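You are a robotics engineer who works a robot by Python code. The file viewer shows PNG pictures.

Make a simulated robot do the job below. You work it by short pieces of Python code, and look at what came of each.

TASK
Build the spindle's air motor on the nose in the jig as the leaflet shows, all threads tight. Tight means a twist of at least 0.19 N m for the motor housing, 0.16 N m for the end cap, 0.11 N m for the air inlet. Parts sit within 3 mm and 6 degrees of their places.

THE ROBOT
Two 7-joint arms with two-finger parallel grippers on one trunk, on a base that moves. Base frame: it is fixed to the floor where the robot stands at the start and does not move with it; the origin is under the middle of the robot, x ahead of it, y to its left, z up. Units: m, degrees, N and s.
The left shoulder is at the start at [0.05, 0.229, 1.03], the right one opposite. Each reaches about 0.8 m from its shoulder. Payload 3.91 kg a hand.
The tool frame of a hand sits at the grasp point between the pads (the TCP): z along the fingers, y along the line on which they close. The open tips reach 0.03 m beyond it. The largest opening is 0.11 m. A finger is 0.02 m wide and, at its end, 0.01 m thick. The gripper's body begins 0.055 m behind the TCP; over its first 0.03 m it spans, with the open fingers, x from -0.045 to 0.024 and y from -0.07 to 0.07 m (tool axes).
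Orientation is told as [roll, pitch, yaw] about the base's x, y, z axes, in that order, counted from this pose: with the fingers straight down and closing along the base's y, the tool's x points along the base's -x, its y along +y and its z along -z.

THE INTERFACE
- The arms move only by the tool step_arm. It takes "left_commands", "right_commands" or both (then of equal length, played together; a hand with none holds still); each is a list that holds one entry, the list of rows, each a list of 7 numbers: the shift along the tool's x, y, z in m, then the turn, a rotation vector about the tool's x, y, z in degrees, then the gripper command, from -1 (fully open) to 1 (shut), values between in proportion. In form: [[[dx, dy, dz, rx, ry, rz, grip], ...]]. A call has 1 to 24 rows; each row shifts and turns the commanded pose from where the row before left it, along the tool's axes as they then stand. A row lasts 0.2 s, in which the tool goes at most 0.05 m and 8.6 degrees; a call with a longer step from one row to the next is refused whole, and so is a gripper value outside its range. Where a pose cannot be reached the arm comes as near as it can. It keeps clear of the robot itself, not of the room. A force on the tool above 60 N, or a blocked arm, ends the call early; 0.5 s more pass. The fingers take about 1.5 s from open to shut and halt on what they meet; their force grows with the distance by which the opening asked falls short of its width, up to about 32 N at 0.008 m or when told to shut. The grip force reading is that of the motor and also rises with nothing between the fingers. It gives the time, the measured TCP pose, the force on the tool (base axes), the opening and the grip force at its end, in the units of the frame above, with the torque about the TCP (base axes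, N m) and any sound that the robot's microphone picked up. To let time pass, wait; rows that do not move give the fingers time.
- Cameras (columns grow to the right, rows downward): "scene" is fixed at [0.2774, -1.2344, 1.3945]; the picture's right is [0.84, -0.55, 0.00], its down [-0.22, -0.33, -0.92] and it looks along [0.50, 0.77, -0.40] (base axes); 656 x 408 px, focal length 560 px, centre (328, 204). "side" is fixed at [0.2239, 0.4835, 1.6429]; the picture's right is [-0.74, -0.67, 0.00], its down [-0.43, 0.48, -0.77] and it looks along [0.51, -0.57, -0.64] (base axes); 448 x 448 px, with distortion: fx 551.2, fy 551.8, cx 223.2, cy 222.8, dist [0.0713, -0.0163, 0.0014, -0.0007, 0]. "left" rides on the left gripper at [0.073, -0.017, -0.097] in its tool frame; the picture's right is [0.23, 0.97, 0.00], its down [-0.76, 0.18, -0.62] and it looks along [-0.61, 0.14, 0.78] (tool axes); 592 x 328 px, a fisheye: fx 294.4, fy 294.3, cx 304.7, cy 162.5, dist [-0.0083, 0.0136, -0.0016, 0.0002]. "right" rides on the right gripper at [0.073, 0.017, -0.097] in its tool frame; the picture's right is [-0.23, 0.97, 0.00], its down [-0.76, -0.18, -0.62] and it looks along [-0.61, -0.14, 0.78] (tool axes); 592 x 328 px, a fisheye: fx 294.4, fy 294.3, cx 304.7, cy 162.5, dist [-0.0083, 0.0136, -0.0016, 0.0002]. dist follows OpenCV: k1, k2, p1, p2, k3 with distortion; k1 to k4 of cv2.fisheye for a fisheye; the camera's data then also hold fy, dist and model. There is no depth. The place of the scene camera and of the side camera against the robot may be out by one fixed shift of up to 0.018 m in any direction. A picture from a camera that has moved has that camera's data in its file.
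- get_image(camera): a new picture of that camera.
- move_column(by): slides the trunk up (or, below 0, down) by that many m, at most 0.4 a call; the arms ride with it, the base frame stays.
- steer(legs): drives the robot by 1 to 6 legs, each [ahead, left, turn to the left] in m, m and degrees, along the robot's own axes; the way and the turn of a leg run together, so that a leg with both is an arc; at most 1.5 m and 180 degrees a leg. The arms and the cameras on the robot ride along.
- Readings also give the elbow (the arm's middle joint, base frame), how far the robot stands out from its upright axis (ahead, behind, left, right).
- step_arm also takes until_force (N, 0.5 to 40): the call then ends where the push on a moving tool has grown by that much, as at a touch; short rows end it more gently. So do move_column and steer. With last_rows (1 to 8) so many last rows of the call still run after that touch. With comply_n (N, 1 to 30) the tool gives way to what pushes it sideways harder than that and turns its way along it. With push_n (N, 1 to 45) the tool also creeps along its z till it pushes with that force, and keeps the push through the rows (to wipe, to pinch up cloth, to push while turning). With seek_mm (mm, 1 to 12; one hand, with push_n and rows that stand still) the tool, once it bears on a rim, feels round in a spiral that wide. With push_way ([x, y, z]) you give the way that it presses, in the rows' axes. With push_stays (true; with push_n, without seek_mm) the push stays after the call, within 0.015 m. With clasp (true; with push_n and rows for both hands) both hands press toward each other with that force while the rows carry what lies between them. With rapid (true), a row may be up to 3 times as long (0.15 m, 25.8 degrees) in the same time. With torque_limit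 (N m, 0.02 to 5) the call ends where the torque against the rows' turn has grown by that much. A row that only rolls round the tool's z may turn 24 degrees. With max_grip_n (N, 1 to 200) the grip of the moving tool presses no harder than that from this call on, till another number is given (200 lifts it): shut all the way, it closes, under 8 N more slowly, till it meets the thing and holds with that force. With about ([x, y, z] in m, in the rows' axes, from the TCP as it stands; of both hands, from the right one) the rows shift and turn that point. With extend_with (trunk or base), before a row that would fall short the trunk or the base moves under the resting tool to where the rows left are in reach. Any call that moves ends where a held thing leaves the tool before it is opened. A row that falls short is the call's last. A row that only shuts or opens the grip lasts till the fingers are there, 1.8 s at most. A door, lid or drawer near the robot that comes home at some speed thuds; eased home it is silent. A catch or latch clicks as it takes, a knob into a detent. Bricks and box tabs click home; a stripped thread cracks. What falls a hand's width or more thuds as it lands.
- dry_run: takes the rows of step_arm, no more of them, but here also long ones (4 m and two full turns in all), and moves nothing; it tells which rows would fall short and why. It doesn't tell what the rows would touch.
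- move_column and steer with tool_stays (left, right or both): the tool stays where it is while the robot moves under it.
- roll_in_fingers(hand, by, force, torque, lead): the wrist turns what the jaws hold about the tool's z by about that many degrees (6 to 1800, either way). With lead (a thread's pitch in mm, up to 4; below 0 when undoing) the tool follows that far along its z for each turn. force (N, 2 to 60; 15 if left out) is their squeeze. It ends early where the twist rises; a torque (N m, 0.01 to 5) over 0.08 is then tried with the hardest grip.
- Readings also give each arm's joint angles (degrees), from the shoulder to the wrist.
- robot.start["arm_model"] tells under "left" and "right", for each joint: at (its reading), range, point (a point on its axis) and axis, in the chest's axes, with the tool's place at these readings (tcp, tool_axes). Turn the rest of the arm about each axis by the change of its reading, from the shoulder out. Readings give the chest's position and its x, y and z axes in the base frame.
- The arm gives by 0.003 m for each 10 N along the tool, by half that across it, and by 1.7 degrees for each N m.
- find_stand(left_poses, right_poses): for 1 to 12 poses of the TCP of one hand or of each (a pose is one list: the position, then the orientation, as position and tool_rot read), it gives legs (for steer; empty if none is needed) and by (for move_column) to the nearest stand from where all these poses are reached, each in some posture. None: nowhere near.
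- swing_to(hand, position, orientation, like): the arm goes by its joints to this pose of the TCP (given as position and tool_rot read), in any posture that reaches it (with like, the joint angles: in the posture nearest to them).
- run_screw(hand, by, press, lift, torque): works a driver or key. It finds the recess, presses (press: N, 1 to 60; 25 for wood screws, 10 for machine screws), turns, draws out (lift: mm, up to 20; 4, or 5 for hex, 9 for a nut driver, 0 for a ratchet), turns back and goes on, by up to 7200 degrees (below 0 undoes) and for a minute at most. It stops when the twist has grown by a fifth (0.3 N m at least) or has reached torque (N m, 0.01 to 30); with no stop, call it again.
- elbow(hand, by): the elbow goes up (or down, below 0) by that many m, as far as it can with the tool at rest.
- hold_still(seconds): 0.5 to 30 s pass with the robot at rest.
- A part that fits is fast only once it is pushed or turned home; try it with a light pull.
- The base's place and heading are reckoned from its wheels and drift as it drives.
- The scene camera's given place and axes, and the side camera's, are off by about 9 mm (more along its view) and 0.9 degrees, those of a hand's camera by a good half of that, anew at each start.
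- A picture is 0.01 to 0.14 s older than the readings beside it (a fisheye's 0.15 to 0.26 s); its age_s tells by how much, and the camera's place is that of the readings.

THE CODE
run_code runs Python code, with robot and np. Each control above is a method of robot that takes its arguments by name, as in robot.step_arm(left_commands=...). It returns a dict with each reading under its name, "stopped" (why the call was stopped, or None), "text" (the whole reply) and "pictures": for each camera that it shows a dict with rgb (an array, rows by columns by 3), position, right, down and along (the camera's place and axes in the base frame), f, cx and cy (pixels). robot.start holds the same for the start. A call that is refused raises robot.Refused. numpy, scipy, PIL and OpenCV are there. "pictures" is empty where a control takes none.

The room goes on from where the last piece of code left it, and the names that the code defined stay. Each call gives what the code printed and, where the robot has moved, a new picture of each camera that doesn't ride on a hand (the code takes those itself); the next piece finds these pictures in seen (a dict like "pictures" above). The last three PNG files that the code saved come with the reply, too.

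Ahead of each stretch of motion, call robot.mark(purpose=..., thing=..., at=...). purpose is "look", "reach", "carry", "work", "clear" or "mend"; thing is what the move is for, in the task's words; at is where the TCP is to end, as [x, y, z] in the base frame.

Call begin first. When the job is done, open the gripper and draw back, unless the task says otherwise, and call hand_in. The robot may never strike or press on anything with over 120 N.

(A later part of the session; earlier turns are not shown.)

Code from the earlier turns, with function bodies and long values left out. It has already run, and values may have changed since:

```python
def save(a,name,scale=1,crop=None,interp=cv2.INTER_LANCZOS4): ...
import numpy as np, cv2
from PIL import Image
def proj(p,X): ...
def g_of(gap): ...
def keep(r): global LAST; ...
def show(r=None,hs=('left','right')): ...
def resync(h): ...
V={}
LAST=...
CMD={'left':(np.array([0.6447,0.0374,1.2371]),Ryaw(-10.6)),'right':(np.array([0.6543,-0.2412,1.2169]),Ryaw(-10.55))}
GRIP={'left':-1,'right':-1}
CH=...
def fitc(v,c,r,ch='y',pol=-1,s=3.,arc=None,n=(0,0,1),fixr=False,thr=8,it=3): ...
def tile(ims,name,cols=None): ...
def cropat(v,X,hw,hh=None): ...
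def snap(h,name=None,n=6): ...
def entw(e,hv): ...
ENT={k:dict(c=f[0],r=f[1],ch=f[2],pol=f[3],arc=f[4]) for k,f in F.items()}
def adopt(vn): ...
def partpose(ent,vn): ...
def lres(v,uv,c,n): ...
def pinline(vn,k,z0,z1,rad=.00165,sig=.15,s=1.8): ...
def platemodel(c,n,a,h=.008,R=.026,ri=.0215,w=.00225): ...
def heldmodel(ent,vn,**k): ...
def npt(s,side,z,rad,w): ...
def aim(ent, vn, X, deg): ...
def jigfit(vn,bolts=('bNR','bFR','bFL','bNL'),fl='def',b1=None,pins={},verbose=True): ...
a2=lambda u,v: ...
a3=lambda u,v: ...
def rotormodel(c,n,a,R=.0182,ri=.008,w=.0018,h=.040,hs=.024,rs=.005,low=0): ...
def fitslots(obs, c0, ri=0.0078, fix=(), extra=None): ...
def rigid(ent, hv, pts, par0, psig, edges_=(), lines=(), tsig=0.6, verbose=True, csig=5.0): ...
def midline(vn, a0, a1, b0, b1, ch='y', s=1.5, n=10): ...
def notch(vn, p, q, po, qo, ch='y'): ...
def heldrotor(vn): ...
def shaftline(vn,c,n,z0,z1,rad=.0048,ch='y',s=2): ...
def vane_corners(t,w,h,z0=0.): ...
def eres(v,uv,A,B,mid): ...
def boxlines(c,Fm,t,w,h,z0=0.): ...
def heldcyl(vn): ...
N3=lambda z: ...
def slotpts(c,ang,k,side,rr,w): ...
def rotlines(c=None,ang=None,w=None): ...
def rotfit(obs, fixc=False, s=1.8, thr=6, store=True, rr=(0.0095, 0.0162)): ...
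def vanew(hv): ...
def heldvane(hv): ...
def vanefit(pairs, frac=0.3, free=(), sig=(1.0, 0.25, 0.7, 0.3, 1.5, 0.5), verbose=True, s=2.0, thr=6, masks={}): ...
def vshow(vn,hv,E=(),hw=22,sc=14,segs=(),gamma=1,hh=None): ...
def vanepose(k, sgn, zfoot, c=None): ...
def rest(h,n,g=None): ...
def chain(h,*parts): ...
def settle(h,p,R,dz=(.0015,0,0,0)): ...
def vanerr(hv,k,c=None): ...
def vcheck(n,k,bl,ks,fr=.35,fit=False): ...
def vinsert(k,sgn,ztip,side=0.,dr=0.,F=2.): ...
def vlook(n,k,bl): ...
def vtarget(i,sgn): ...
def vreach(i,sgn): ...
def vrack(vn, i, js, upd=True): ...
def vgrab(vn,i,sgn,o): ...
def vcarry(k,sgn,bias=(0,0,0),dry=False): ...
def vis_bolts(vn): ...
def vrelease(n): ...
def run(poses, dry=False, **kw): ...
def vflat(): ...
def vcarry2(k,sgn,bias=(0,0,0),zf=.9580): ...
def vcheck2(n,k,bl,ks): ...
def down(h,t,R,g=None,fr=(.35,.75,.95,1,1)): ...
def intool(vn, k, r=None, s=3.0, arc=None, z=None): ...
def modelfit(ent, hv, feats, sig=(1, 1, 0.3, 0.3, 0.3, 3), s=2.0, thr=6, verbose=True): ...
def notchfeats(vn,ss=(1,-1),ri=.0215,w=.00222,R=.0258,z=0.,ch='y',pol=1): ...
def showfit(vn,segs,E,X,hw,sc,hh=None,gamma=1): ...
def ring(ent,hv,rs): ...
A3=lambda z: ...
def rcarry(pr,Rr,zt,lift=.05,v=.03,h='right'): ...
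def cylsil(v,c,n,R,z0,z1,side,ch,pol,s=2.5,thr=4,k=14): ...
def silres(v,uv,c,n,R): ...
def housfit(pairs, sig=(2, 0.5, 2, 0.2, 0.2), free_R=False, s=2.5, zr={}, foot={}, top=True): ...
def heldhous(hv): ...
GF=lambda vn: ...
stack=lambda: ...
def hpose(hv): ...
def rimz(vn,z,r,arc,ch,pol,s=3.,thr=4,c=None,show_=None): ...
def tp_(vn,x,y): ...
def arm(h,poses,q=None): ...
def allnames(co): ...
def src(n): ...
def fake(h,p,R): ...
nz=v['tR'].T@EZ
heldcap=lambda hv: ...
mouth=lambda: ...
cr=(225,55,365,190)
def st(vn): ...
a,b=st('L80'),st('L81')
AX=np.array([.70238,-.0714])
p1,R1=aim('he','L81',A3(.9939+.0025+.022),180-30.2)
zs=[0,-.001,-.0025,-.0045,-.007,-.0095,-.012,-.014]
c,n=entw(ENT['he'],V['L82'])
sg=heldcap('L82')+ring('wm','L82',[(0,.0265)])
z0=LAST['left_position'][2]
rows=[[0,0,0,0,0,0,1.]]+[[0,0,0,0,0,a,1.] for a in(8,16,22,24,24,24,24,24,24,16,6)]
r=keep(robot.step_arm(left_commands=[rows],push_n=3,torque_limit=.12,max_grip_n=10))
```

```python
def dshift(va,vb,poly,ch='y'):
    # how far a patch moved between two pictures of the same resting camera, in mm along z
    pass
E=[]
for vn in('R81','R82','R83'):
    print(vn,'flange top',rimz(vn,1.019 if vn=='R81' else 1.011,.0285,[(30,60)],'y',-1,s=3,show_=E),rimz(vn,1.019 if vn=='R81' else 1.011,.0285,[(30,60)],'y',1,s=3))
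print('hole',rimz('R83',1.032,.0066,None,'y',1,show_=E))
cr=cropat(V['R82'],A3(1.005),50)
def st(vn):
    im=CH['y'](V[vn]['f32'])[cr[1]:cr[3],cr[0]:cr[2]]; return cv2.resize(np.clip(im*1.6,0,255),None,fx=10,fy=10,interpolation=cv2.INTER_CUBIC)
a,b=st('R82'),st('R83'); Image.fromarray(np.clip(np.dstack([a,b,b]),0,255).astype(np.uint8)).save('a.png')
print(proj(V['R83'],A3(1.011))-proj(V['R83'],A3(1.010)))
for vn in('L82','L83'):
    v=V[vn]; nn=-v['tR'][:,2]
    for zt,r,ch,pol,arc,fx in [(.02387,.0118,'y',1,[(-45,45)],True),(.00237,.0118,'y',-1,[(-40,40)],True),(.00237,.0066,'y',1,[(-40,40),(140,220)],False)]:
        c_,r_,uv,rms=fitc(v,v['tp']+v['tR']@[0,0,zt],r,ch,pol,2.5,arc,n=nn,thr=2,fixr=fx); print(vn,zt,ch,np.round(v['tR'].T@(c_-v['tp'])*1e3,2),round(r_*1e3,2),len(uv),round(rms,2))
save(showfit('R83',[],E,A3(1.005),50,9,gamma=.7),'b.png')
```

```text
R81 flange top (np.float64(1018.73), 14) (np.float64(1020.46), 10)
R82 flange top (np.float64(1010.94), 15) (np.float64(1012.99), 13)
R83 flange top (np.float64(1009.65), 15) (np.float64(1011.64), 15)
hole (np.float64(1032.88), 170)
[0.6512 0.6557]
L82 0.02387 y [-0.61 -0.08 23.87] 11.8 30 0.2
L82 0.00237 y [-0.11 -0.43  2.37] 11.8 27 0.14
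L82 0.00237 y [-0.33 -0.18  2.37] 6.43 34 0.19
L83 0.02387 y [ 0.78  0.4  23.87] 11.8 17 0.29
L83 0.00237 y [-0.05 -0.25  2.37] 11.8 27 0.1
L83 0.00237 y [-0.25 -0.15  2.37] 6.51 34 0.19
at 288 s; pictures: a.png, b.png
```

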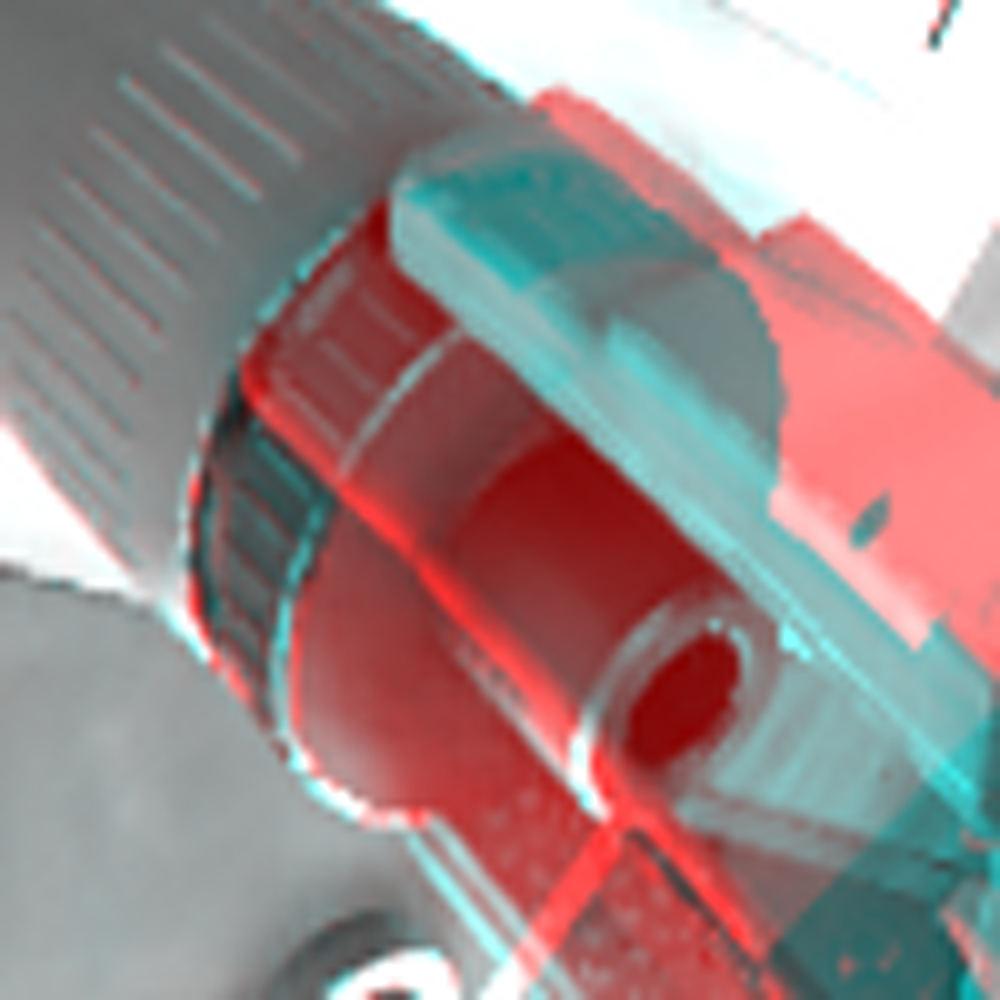

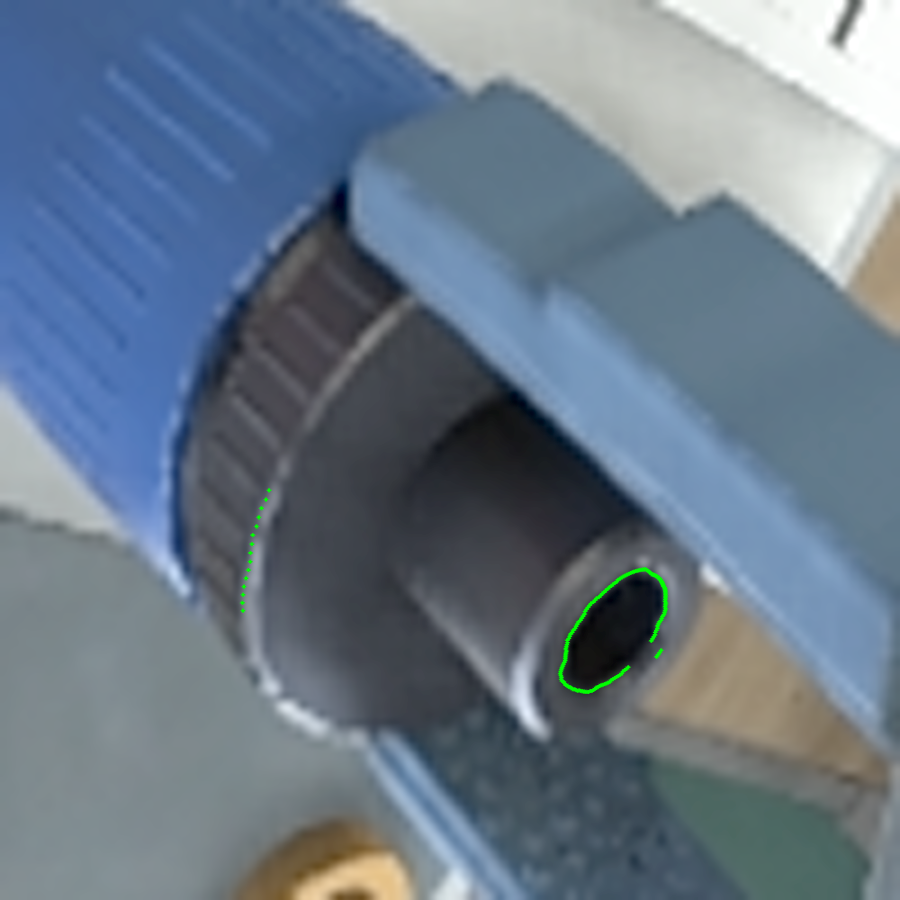

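```python
def prof(total):
    n=int(np.ceil(abs(total)/23.5))+2; w=np.ones(n); w[0]=w[-1]=.3; w[1]=w[-2]=.72
    a=w/w.sum()*total
    while np.abs(a).max()>23.9:
        w=np.insert(w,2,1.); a=w/w.sum()*total
    return a
def stroke(back,fwd,wide,tl=.1,push=3,gn=10,h='left',dz=0.):
    go_=float(g_of(wide)); k=h+'_commands'
    rows=[[0,0,dz,0,0,0,go_]]+[[0,0,0,0,0,float(a),go_] for a in prof(-back)]+[[0,0,0,0,0,0,1.]]
    r=keep(robot.step_arm(**{k:[rows]},max_grip_n=gn)); resync(h); GRIP[h]=1.; show(hs=[h])
    if r['stopped'] or not fwd: return r
    rows=[[0,0,0,0,0,float(a),1.] for a in prof(fwd)]
    r=keep(robot.step_arm(**{k:[rows]},push_n=push,torque_limit=tl,max_grip_n=gn)); resync(h); show(hs=[h]); return r
print(np.round(prof(280),1))
print(robot.dry_run(left_commands=[[[0,0,0,0,0,float(a),1.] for a in prof(-280)]])['text'][:300])
r=stroke(280,280,.067)
snap('left','L84'); snap('right','R84'); jigfit('R84',('bNR','bFR','bNL'),None,None,{})
print('flange top',rimz('R84',1.0085,.0285,[(30,60)],'y',-1,s=2),'hole',rimz('R84',1.0315,.0066,None,'y',1))
tile([showfit(n_,[],[],A3(1.005),50,9,gamma=.7) for n_ in('R83','R84')],'a.png')
```

```text
[ 7.  16.7 23.3 23.3 23.3 23.3 23.3 23.3 23.3 23.3 23.3 23.3 16.7  7. ]
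every row is in reach
t 293.8 stopped: None {"left joints allow a turn about the tool's z of": [300.0, -80.0]}
  left [ 0.7008 -0.072   1.0336] [0.0, 0.1, 37.9] err mm [0. 0. 0.] deg [0. 0. 0.] F [-2.2, 3.2, 0.5] T [-0.01, 0.0, -0.03] gap 0.0576 8.3 q [112  20 -98 101 110 -86 127] {}
t 297.4 stopped: None {"left joints allow a turn about the tool's z of": [20.0, -320.0]}
  left [ 0.7005 -0.0713  1.0319] [0.2, 0.0, 117.5] err mm [0. 0. 0.] deg [0. 0. 0.] F [-4.0, 0.9, 1.9] T [0.05, 0.11, 0.03] gap 0.0576 8.6 q [  92   20  -75  102   95 -104 -149] {}
resid {}
  view R84 [ 0.75  0.12 -0.04] [-0.03 -0.13 -0.04] vs cmd [-0.79 -1.53  1.28] [ 0.24 -0.09 -0.37]
flange top (np.float64(1008.01), 15) hole (np.float64(1031.6), 164)
at 297 s; pictures: scene, side, a.png
```

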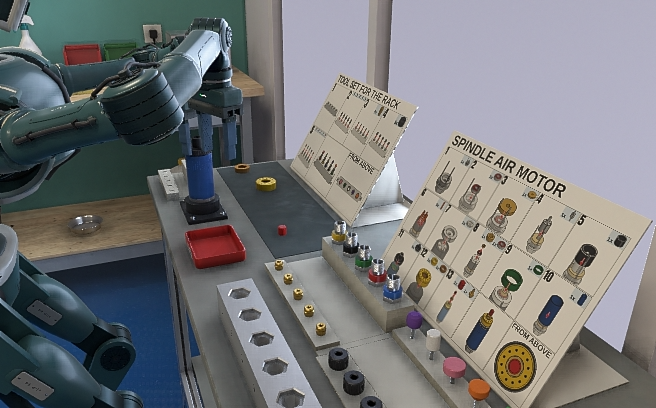

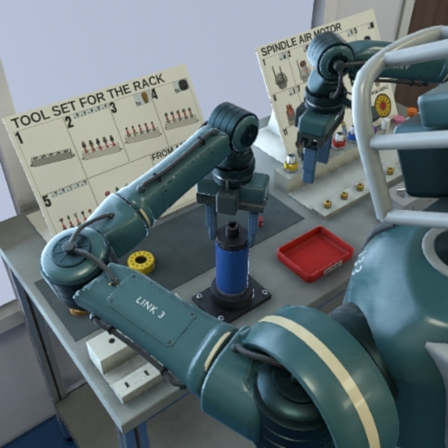

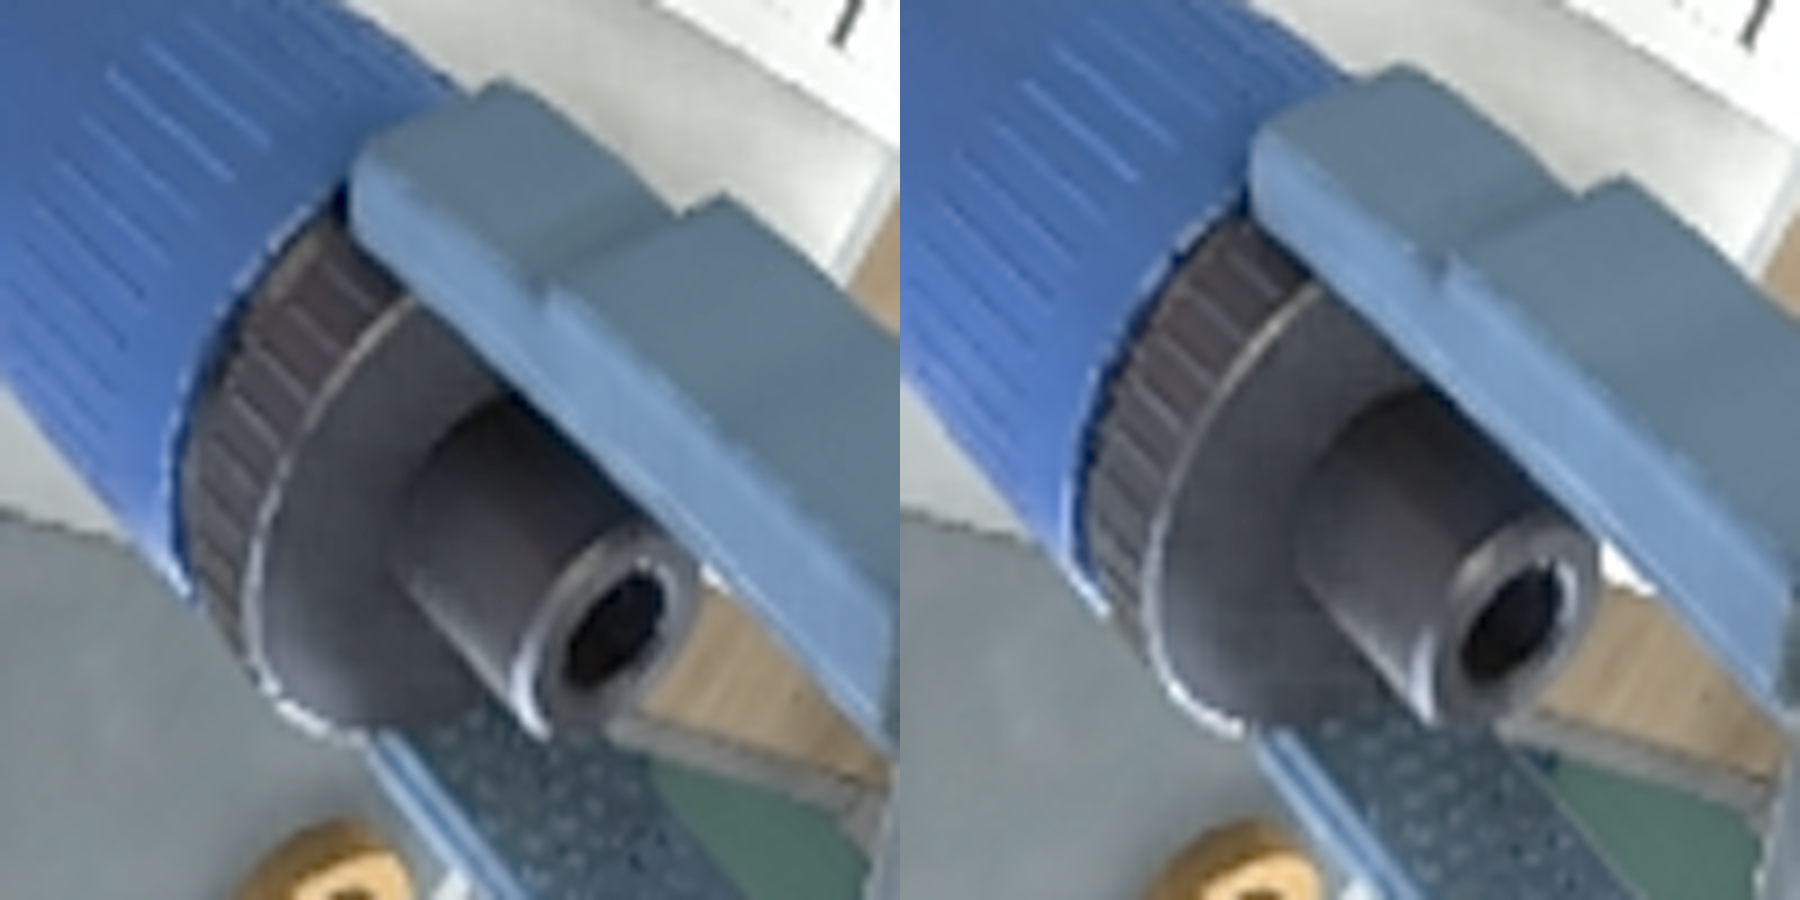

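```python
def unroll(vn,r,z0,z1,a0,a1,c=None,dz=.0001,da=.4,gamma=.7):
    v=V[vn]; c=AX if c is None else c; d=v['position'][:2]-c; b=np.degrees(np.arctan2(d[1],d[0]))
    A=np.radians(b+np.arange(a0,a1,da)); Z=np.arange(z1,z0,-dz)
    X=np.stack([np.broadcast_to(c[0]+r*np.cos(A),(len(Z),len(A))),np.broadcast_to(c[1]+r*np.sin(A),(len(Z),len(A))),np.broadcast_to(Z[:,None],(len(Z),len(A)))],-1)
    uv=proj(v,X.reshape(-1,3)).reshape(len(Z),len(A),2).astype(np.float32)
    o=cv2.remap(v['f32'],uv[...,0],uv[...,1],cv2.INTER_CUBIC); return o,Z
def shown(o,Z,sc=3,gamma=.7):
    a=cv2.resize((255*(np.clip(o,0,255)/255)**gamma).astype(np.uint8),None,fx=sc,fy=sc)
    for i,z in enumerate(Z):
        if abs(z*500-round(z*500))<.01: cv2.line(a,(0,i*sc),(12,i*sc),(255,0,0),1); cv2.putText(a,'%d'%round(z*1e3),(14,i*sc+4),0,.4,(255,255,0),1)
    return a
ims=[]
for vn in('R82','R83','R84'):
    o,Z=unroll(vn,.029,.986,1.016,-10,70); ims.append(shown(o,Z))
tile(ims,'a.png')
from scipy.optimize import minimize
def regz(va,vb,r,z0,z1,a0,a1):
    A,Z=unroll(va,r,z0,z1,a0,a1); B,_=unroll(vb,r,z0-.004,z1+.004,a0,a1)
    pa=np.gradient(CH['y'](A).mean(1)); pb=np.gradient(CH['y'](B).mean(1)); cc=np.correlate(pb,pa,'valid'); return round((40-cc.argmax())*.1,2)
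print('flange',regz('R83','R84',.029,1.006,1.013,0,45),'housing',regz('R83','R84',.029,.975,.989,0,45),'stem foot',regz('R83','R84',.0118,1.006,1.014,-20,20),'stem top',regz('R83','R84',.0118,1.027,1.04,-20,20))
```

```text
flange -1.4 housing 0.1 stem foot -1.3 stem top -1.3
at 297 s; pictures: a.png
```

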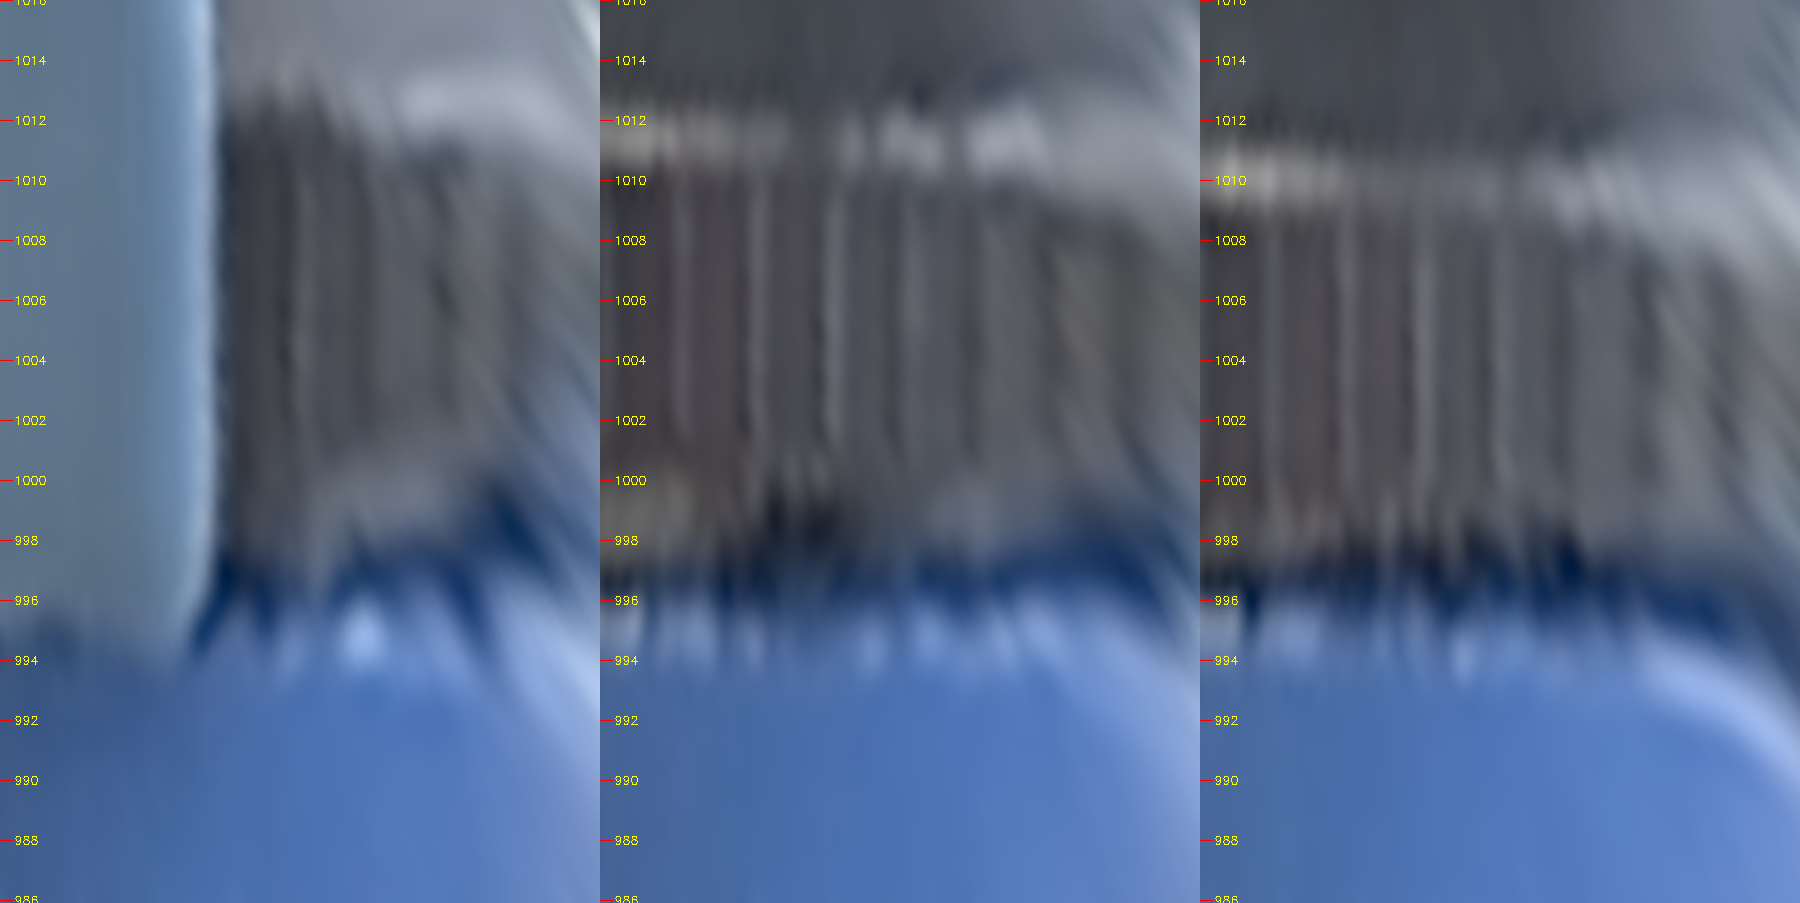

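```python
def stroke(back,fwd,wide,tl=.1,push=3,gn=10,h='left',d=(0,0,0)):
    go_=float(g_of(wide)); k=h+'_commands'; dt=(CMD[h][1].T@np.array(d,float)).tolist()
    rows=[[0,0,0,0,0,0,go_]]+[[0,0,0,0,0,float(a),go_] for a in prof(-back)]+[[0,0,0,0,0,0,1.]]; rows[1][:3]=dt
    r=keep(robot.step_arm(**{k:[rows]},max_grip_n=gn)); resync(h); GRIP[h]=1.; show(hs=[h])
    if r['stopped'] or not fwd: return r
    rows=[[0,0,0,0,0,float(a),1.] for a in prof(fwd)]
    r=keep(robot.step_arm(**{k:[rows]},push_n=push,torque_limit=tl,max_grip_n=gn)); resync(h); show(hs=[h]); return r
r=stroke(280,280,.066,gn=8,push=2,d=(-.0004,.0003,0))
snap('left','L85'); snap('right','R85'); jigfit('R85',('bNR','bFR','bNL'),None,None,{})
print('flange',regz('R84','R85',.029,1.005,1.012,0,45),'housing',regz('R84','R85',.029,.975,.989,0,45),'stem foot',regz('R84','R85',.0118,1.005,1.013,-20,20),'stem top',regz('R84','R85',.0118,1.026,1.039,-20,20))
tile([shown(*unroll(vn,.029,.986,1.016,-10,70)) for vn in('R84','R85')],'a.png')
```

```text
t 302.4 stopped: None {"left joints allow a turn about the tool's z of": [300.0, -80.0]}
  left [ 0.7018 -0.0719  1.0326] [-0.2, 0.0, 37.9] err mm [0. 0. 0.] deg [0. 0. 0.] F [-1.7, 2.0, -0.1] T [0.0, -0.04, -0.02] gap 0.0568 8.7 q [107  21 -93 102 106 -90 129] {}
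t 305.9 stopped: None {"left joints allow a turn about the tool's z of": [20.0, -320.0]}
  left [ 0.7003 -0.0715  1.0301] [0.1, 0.2, 117.6] err mm [0. 0. 0.] deg [0. 0. 0.] F [-1.8, 2.4, 1.6] T [0.04, 0.17, 0.01] gap 0.057 8.4 q [  90   20  -74  102   94 -105 -149] {}
resid {}
  view R85 [ 0.72  0.13 -0.12] [-0.05 -0.13 -0.05] vs cmd [-0.72 -1.42  1.2 ] [ 0.22 -0.08 -0.37]
flange -1.0 housing -0.2 stem foot -1.3 stem top -1.2
at 306 s; pictures: scene, side, a.png
```

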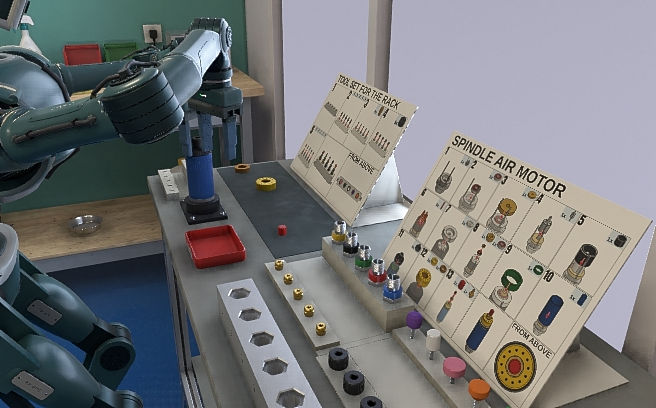

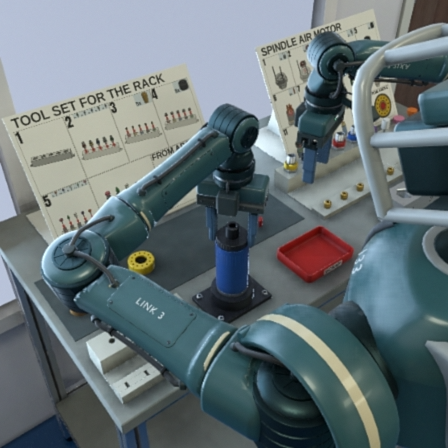

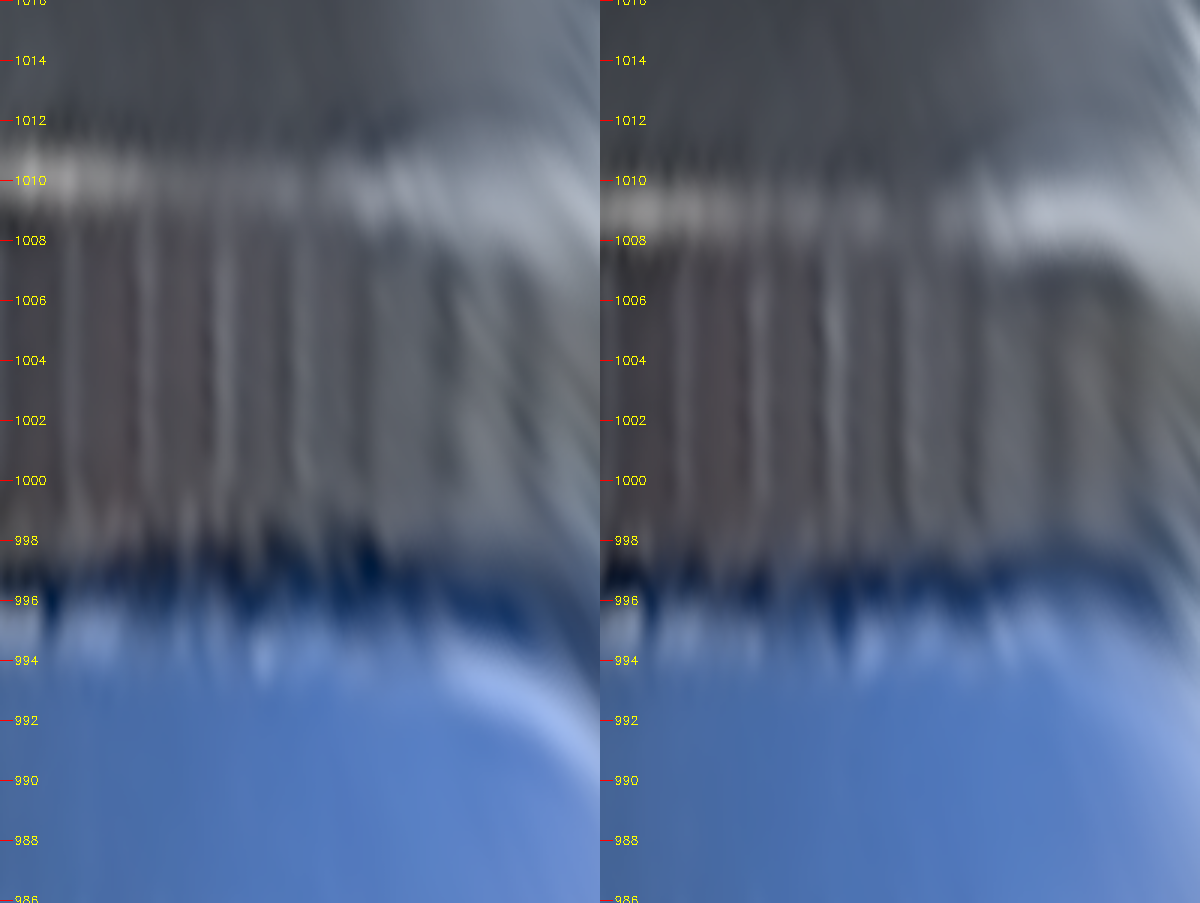

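```python
r=stroke(280,0,.066,gn=8,d=(-.0002,.0003,.002))
rows=[[0,0,0,0,0,float(a),1.] for a in (7,17,23.5,23.5,23.5,23.5,23.5,22,20,17,15,13,12,12,12,10,5.5)]; print(sum(x[5] for x in rows))
r=keep(robot.step_arm(left_commands=[rows],push_n=2,torque_limit=.1,max_grip_n=8)); resync('left'); show(hs=['left'])
snap('left','L86'); snap('right','R86'); jigfit('R86',('bNR','bFR','bNL'),None,None,{})
print('flange',regz('R85','R86',.029,1.004,1.011,0,45),'housing',regz('R85','R86',.029,.975,.989,0,45),'stem foot',regz('R85','R86',.0118,1.004,1.012,-20,20),'stem top',regz('R85','R86',.0118,1.025,1.038,-20,20))
tile([shown(*unroll(vn,.029,.986,1.016,-10,70)) for vn in('R85','R86')]+[showfit('R86',[],[],A3(1.005),50,9,gamma=.7)],'a.png')
```

```text
t 310.6 stopped: None {"left joints allow a turn about the tool's z of": [300.0, -80.0]}
  left [ 0.7008 -0.0708  1.0307] [0.0, 0.0, 37.9] err mm [0. 0. 0.] deg [0. 0. 0.] F [-0.7, 1.4, 0.7] T [-0.01, 0.03, 0.04] gap 0.0573 9.9 q [110  21 -97 101 108 -87 128] {}
280.0
t 314.6 stopped: None {"left joints allow a turn about the tool's z of": [20.0, -320.0]}
  left [ 0.7009 -0.0713  1.03  ] [0.2, 0.1, 117.8] err mm [0. 0. 0.] deg [0. 0. 0.] F [-2.7, 1.5, 3.8] T [0.07, 0.0, 0.02] gap 0.0573 9.7 q [  91   20  -76  102   94 -104 -149] {}
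resid {}
  view R86 [ 0.72  0.02 -0.18] [-0.06 -0.12 -0.04] vs cmd [-0.77 -1.61  1.18] [ 0.22 -0.13 -0.36]
flange -1.2 housing 1.6 stem foot -1.2 stem top -1.2
at 315 s; pictures: scene, side
```

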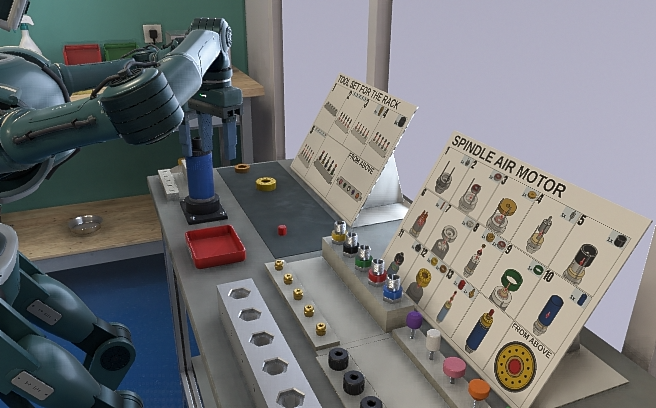

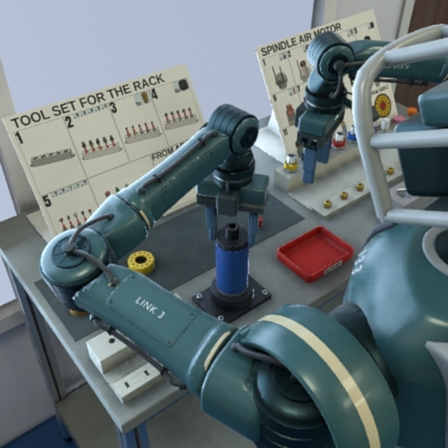

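```python
tile([shown(*unroll(vn,.029,.986,1.016,-10,70)) for vn in('R85','R86')],'b.png')
tile([showfit(n_,[],[],A3(1.005),50,9,gamma=.7) for n_ in ('R85','R86')],'c.png')
for vn in('L83','L84','L85','L86'):
    v=V[vn]; nn=-v['tR'][:,2]
    for zt,r,ch,pol,arc,fx in [(.00237,.0118,'y',-1,[(-40,40)],True),(.00237,.0066,'y',1,[(-40,40),(140,220)],False)]:
        c_,r_,uv,rms=fitc(v,v['tp']+v['tR']@[-.001,0,zt],r,ch,pol,4,arc,n=nn,thr=2,fixr=fx); print(vn,zt,ch,np.round(v['tR'].T@(c_-v['tp'])*1e3,2),round(r_*1e3,2),len(uv),round(rms,2))
print(LAST['text'][-700:])
```

```text
L83 0.00237 y [-0.05 -0.26  2.37] 11.8 27 0.11
L83 0.00237 y [-0.25 -0.18  2.37] 6.51 34 0.2
L84 0.00237 y [-0.64 -0.03  2.37] 11.8 27 0.2
L84 0.00237 y [-1.1   0.22  2.37] 6.57 34 0.25
L85 0.00237 y [-1.81  0.13  2.37] 11.8 27 0.15
L85 0.00237 y [-2.37  0.21  2.37] 6.61 34 0.25
L86 0.00237 y [-1.26 -0.04  2.37] 11.8 27 0.18
L86 0.00237 y [-1.73  0.14  2.37] 6.59 32 0.19
-75.5, 101.6, 94.4, -104.2, -148.9]
left_elbow: [0.6966, 0.2179, 1.1443]
right_position: [0.6718, -0.2711, 1.086]
right_tool_rot: [0.3, -0.1, 13.7]
right_ft_force: [1.2, -0.6, -0.2]
right_ft_torque: [0.01, 0.01, 0.02]
right_finger_gap: 0.0634
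right_gripper_force: 0.0
right_joint angles: [112.0, 44.3, -90.7, 107.2, -70.2, 99.0, -139.8]
right_elbow: [0.4839, -0.4988, 1.2219]
left joints allow a turn about the tool's z of: [20.0, -320.0]
trunk travel left (down, up): [-0.353, 0.15]
robot x, y, heading: [0.2979, -0.0257, -10.6]
stands out: [0.49, 0.295, 0.374, 0.491]
chest position: [0.2978, -0.0254, 1.1313]
chest axes: [[0.983, -0.1834, 0.0005], [0.1834, 0.983, -0.0001], [-0.0005, 0.0002, 1.0]]
at 315 s; pictures: b.png, c.png
```

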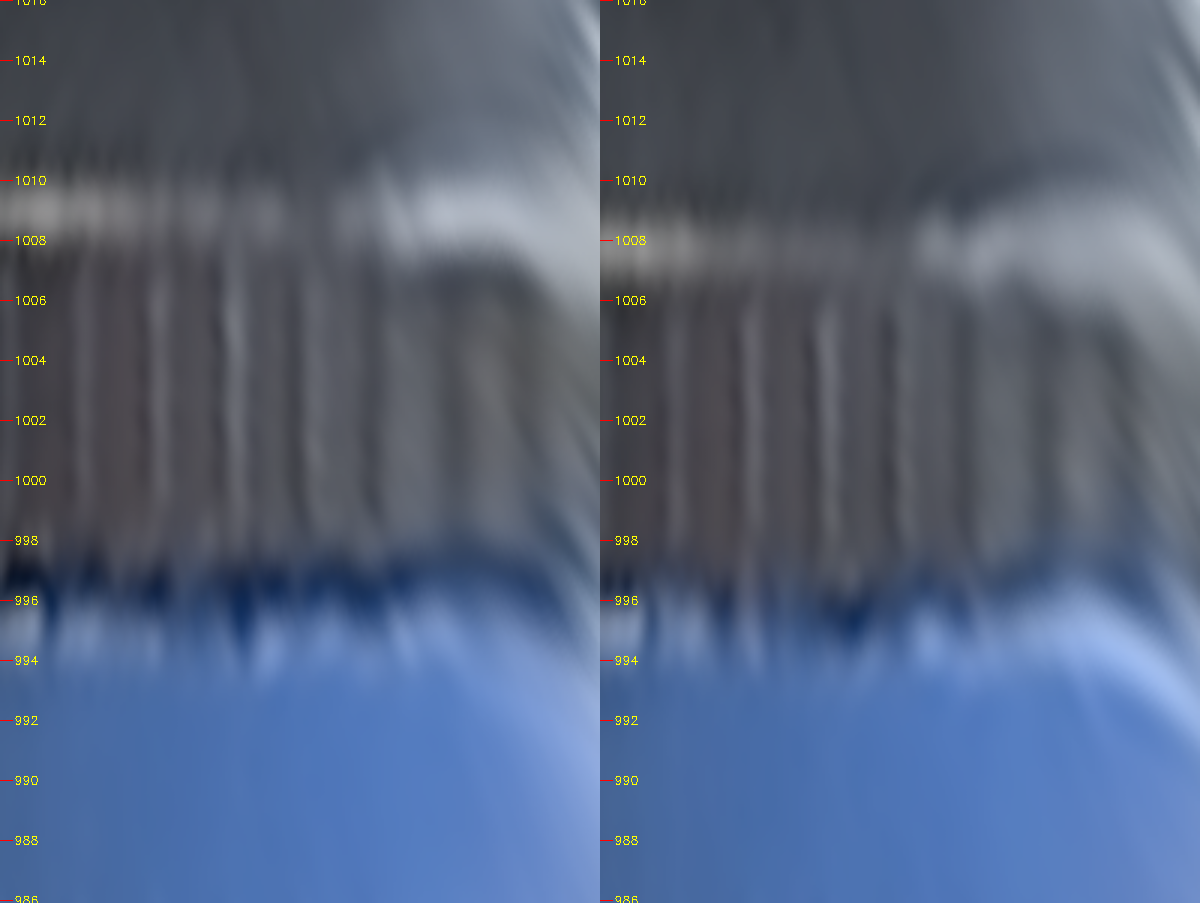

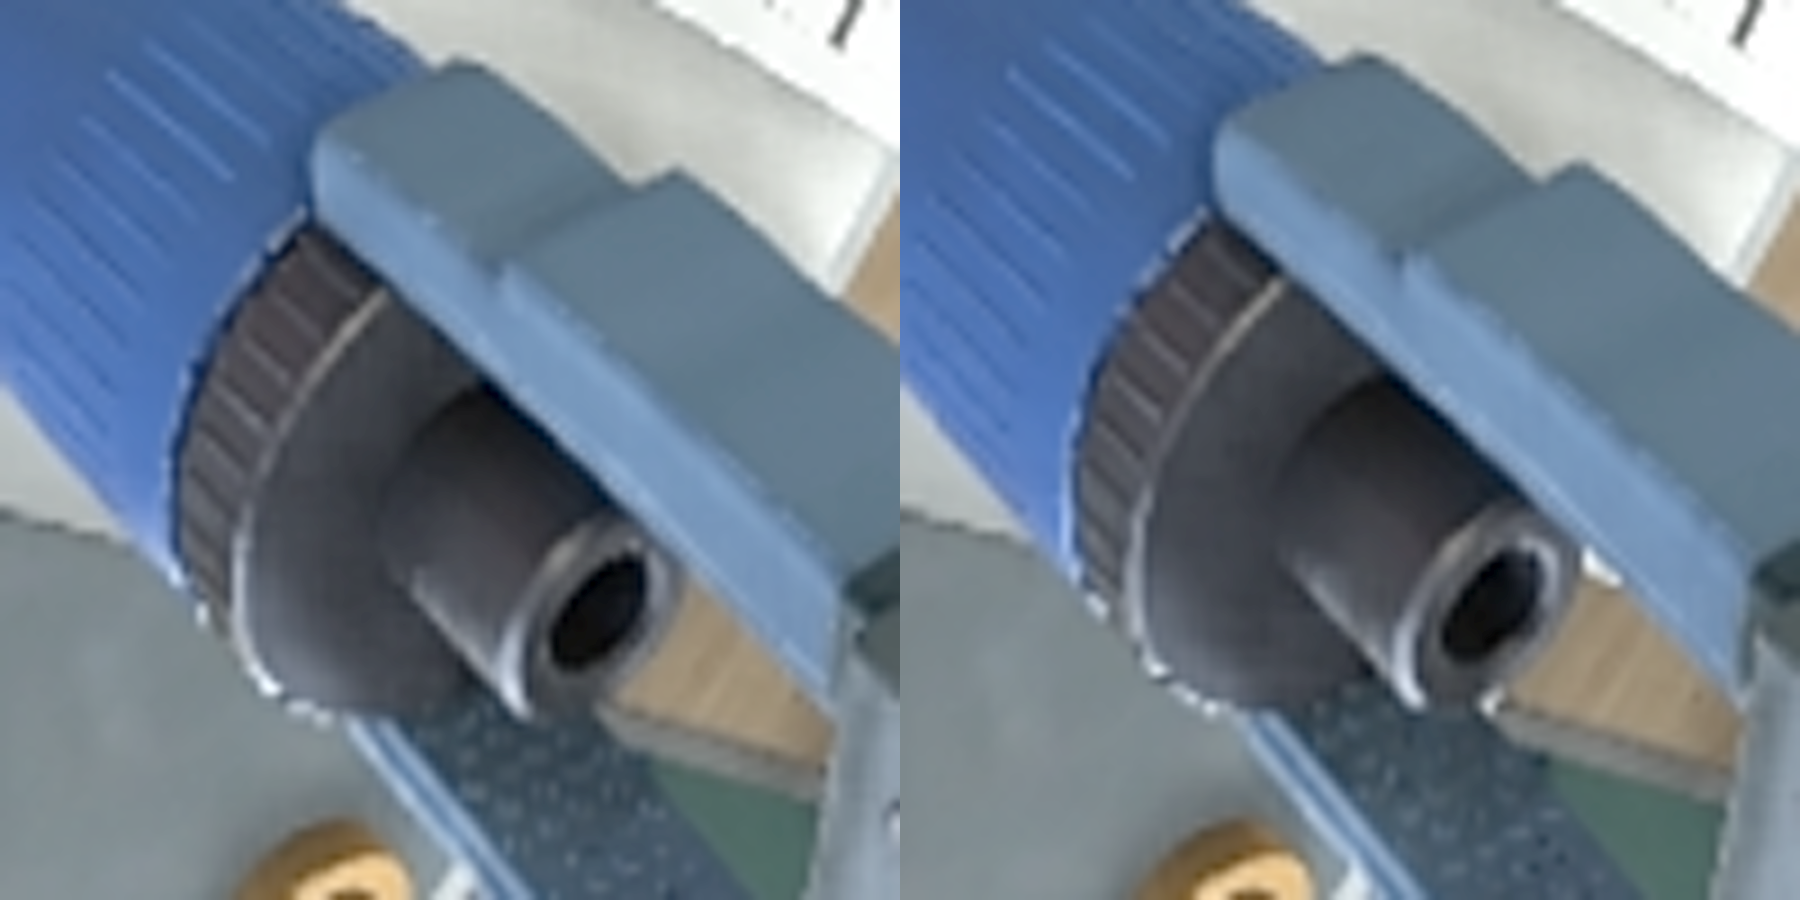

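```python
go_=float(g_of(.066)); dt=(CMD['left'][1].T@np.array([-.0002,.0001,.0022])).tolist()
rows=[[0,0,0,0,0,0,go_]]+[[0,0,0,0,0,float(a),go_] for a in prof(-262)]; rows[1][:3]=dt
r=keep(robot.step_arm(left_commands=[rows],max_grip_n=200)); resync('left'); show(hs=['left'])
r=keep(robot.roll_in_fingers(hand='left',by=720,force=15,torque=.23,lead=1.5)); print(r['text'][:420]); print(r['text'][-600:])
resync('left'); GRIP['left']=g_of(r['left_finger_gap']); show(hs=['left'])
snap('left','L87'); snap('right','R87'); jigfit('R87',('bNR','bFR','bNL'),None,None,{})
print('flange',regz('R86','R87',.029,1.003,1.010,0,45),'stem foot',regz('R86','R87',.0118,1.003,1.011,-20,20),'stem top',regz('R86','R87',.0118,1.024,1.037,-20,20))
save(showfit('R87',[],[],A3(1.005),50,9,gamma=.7),'a.png'); save(V['L87']['rgb'],'b.png',2)
```

```text
t 318.3 stopped: None {"left joints allow a turn about the tool's z of": [280.0, -100.0]}
  left [ 0.7017 -0.0713  1.0306] [-0.1, -0.1, 19.9] err mm [0. 0. 0.] deg [0. 0. 0.] F [0.6, -0.3, -0.5] T [0.02, -0.02, 0.02] gap 0.0659 0.1 q [106  21 -92 102 106 -90 111] {}
time_s: 329.9
left_position: [0.7024, -0.0707, 1.0315]
left_tool_rot: [-0.1, -0.1, -4.1]
left_ft_force: [-0.4, 0.1, -0.2]
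left_mean force: [0.05, -0.06, 0.46]
left_ft_torque: [-0.02, 0.01, -0.03]
left_finger_gap: 0.0717
left_gripper_force: 0.0
left_joint angles: [103.9, 21.1, -89.6, 101.5, 103.6, -92.5, 87.2]
left_elbow: [0.6905, 0.2279, 1.2031]
right_position: [0.6721, -0.2713, 1.0858]
right_tool_rot: [0.3, 0.0, 13.
orce: [-0.5, 0.1, 0.4]
right_mean force: [-0.06, -0.03, 0.0]
right_ft_torque: [-0.01, -0.03, -0.02]
right_finger_gap: 0.0634
right_gripper_force: 0.1
right_joint angles: [112.1, 44.2, -90.6, 107.1, -70.1, 99.1, -139.9]
right_elbow: [0.4845, -0.5001, 1.2215]
trunk travel left (down, up): [-0.352, 0.151]
robot x, y, heading: [0.2979, -0.0257, -10.6]
stands out: [0.461, 0.295, 0.373, 0.491]
chest position: [0.2987, -0.0254, 1.1321]
chest axes: [[0.983, -0.1834, 0.0], [0.1834, 0.983, 0.0], [0.0, 0.0, 1.0]]
fingers rolled: 11.0
strokes: 2
stopped: the twist at the wrist rose to the torque asked for
t 329.9 stopped: the twist at the wrist rose to the torque asked for {'fingers rolled': 11.0, 'strokes': 2}
  left [ 0.7024 -0.0707  1.0315] [-0.1, -0.1, -4.1] err mm [0. 0. 0.] deg [0. 0. 0.] F [-0.4, 0.1, -0.2] T [-0.02, 0.01, -0.03] gap 0.0717 0.0 q [104  21 -90 102 104 -92  87] {'left_mean force': [0.05, -0.06, 0.46]}
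resid {}
  view R87 [ 0.77  0.18 -0.08] [-0.04 -0.14 -0.05] vs cmd [-0.42 -1.66  1.04] [ 0.24 -0.08 -0.38]
flange 0.2 stem foot 0.2 stem top 0.0
at 330 s; pictures: scene, side, a.png, b.png
```

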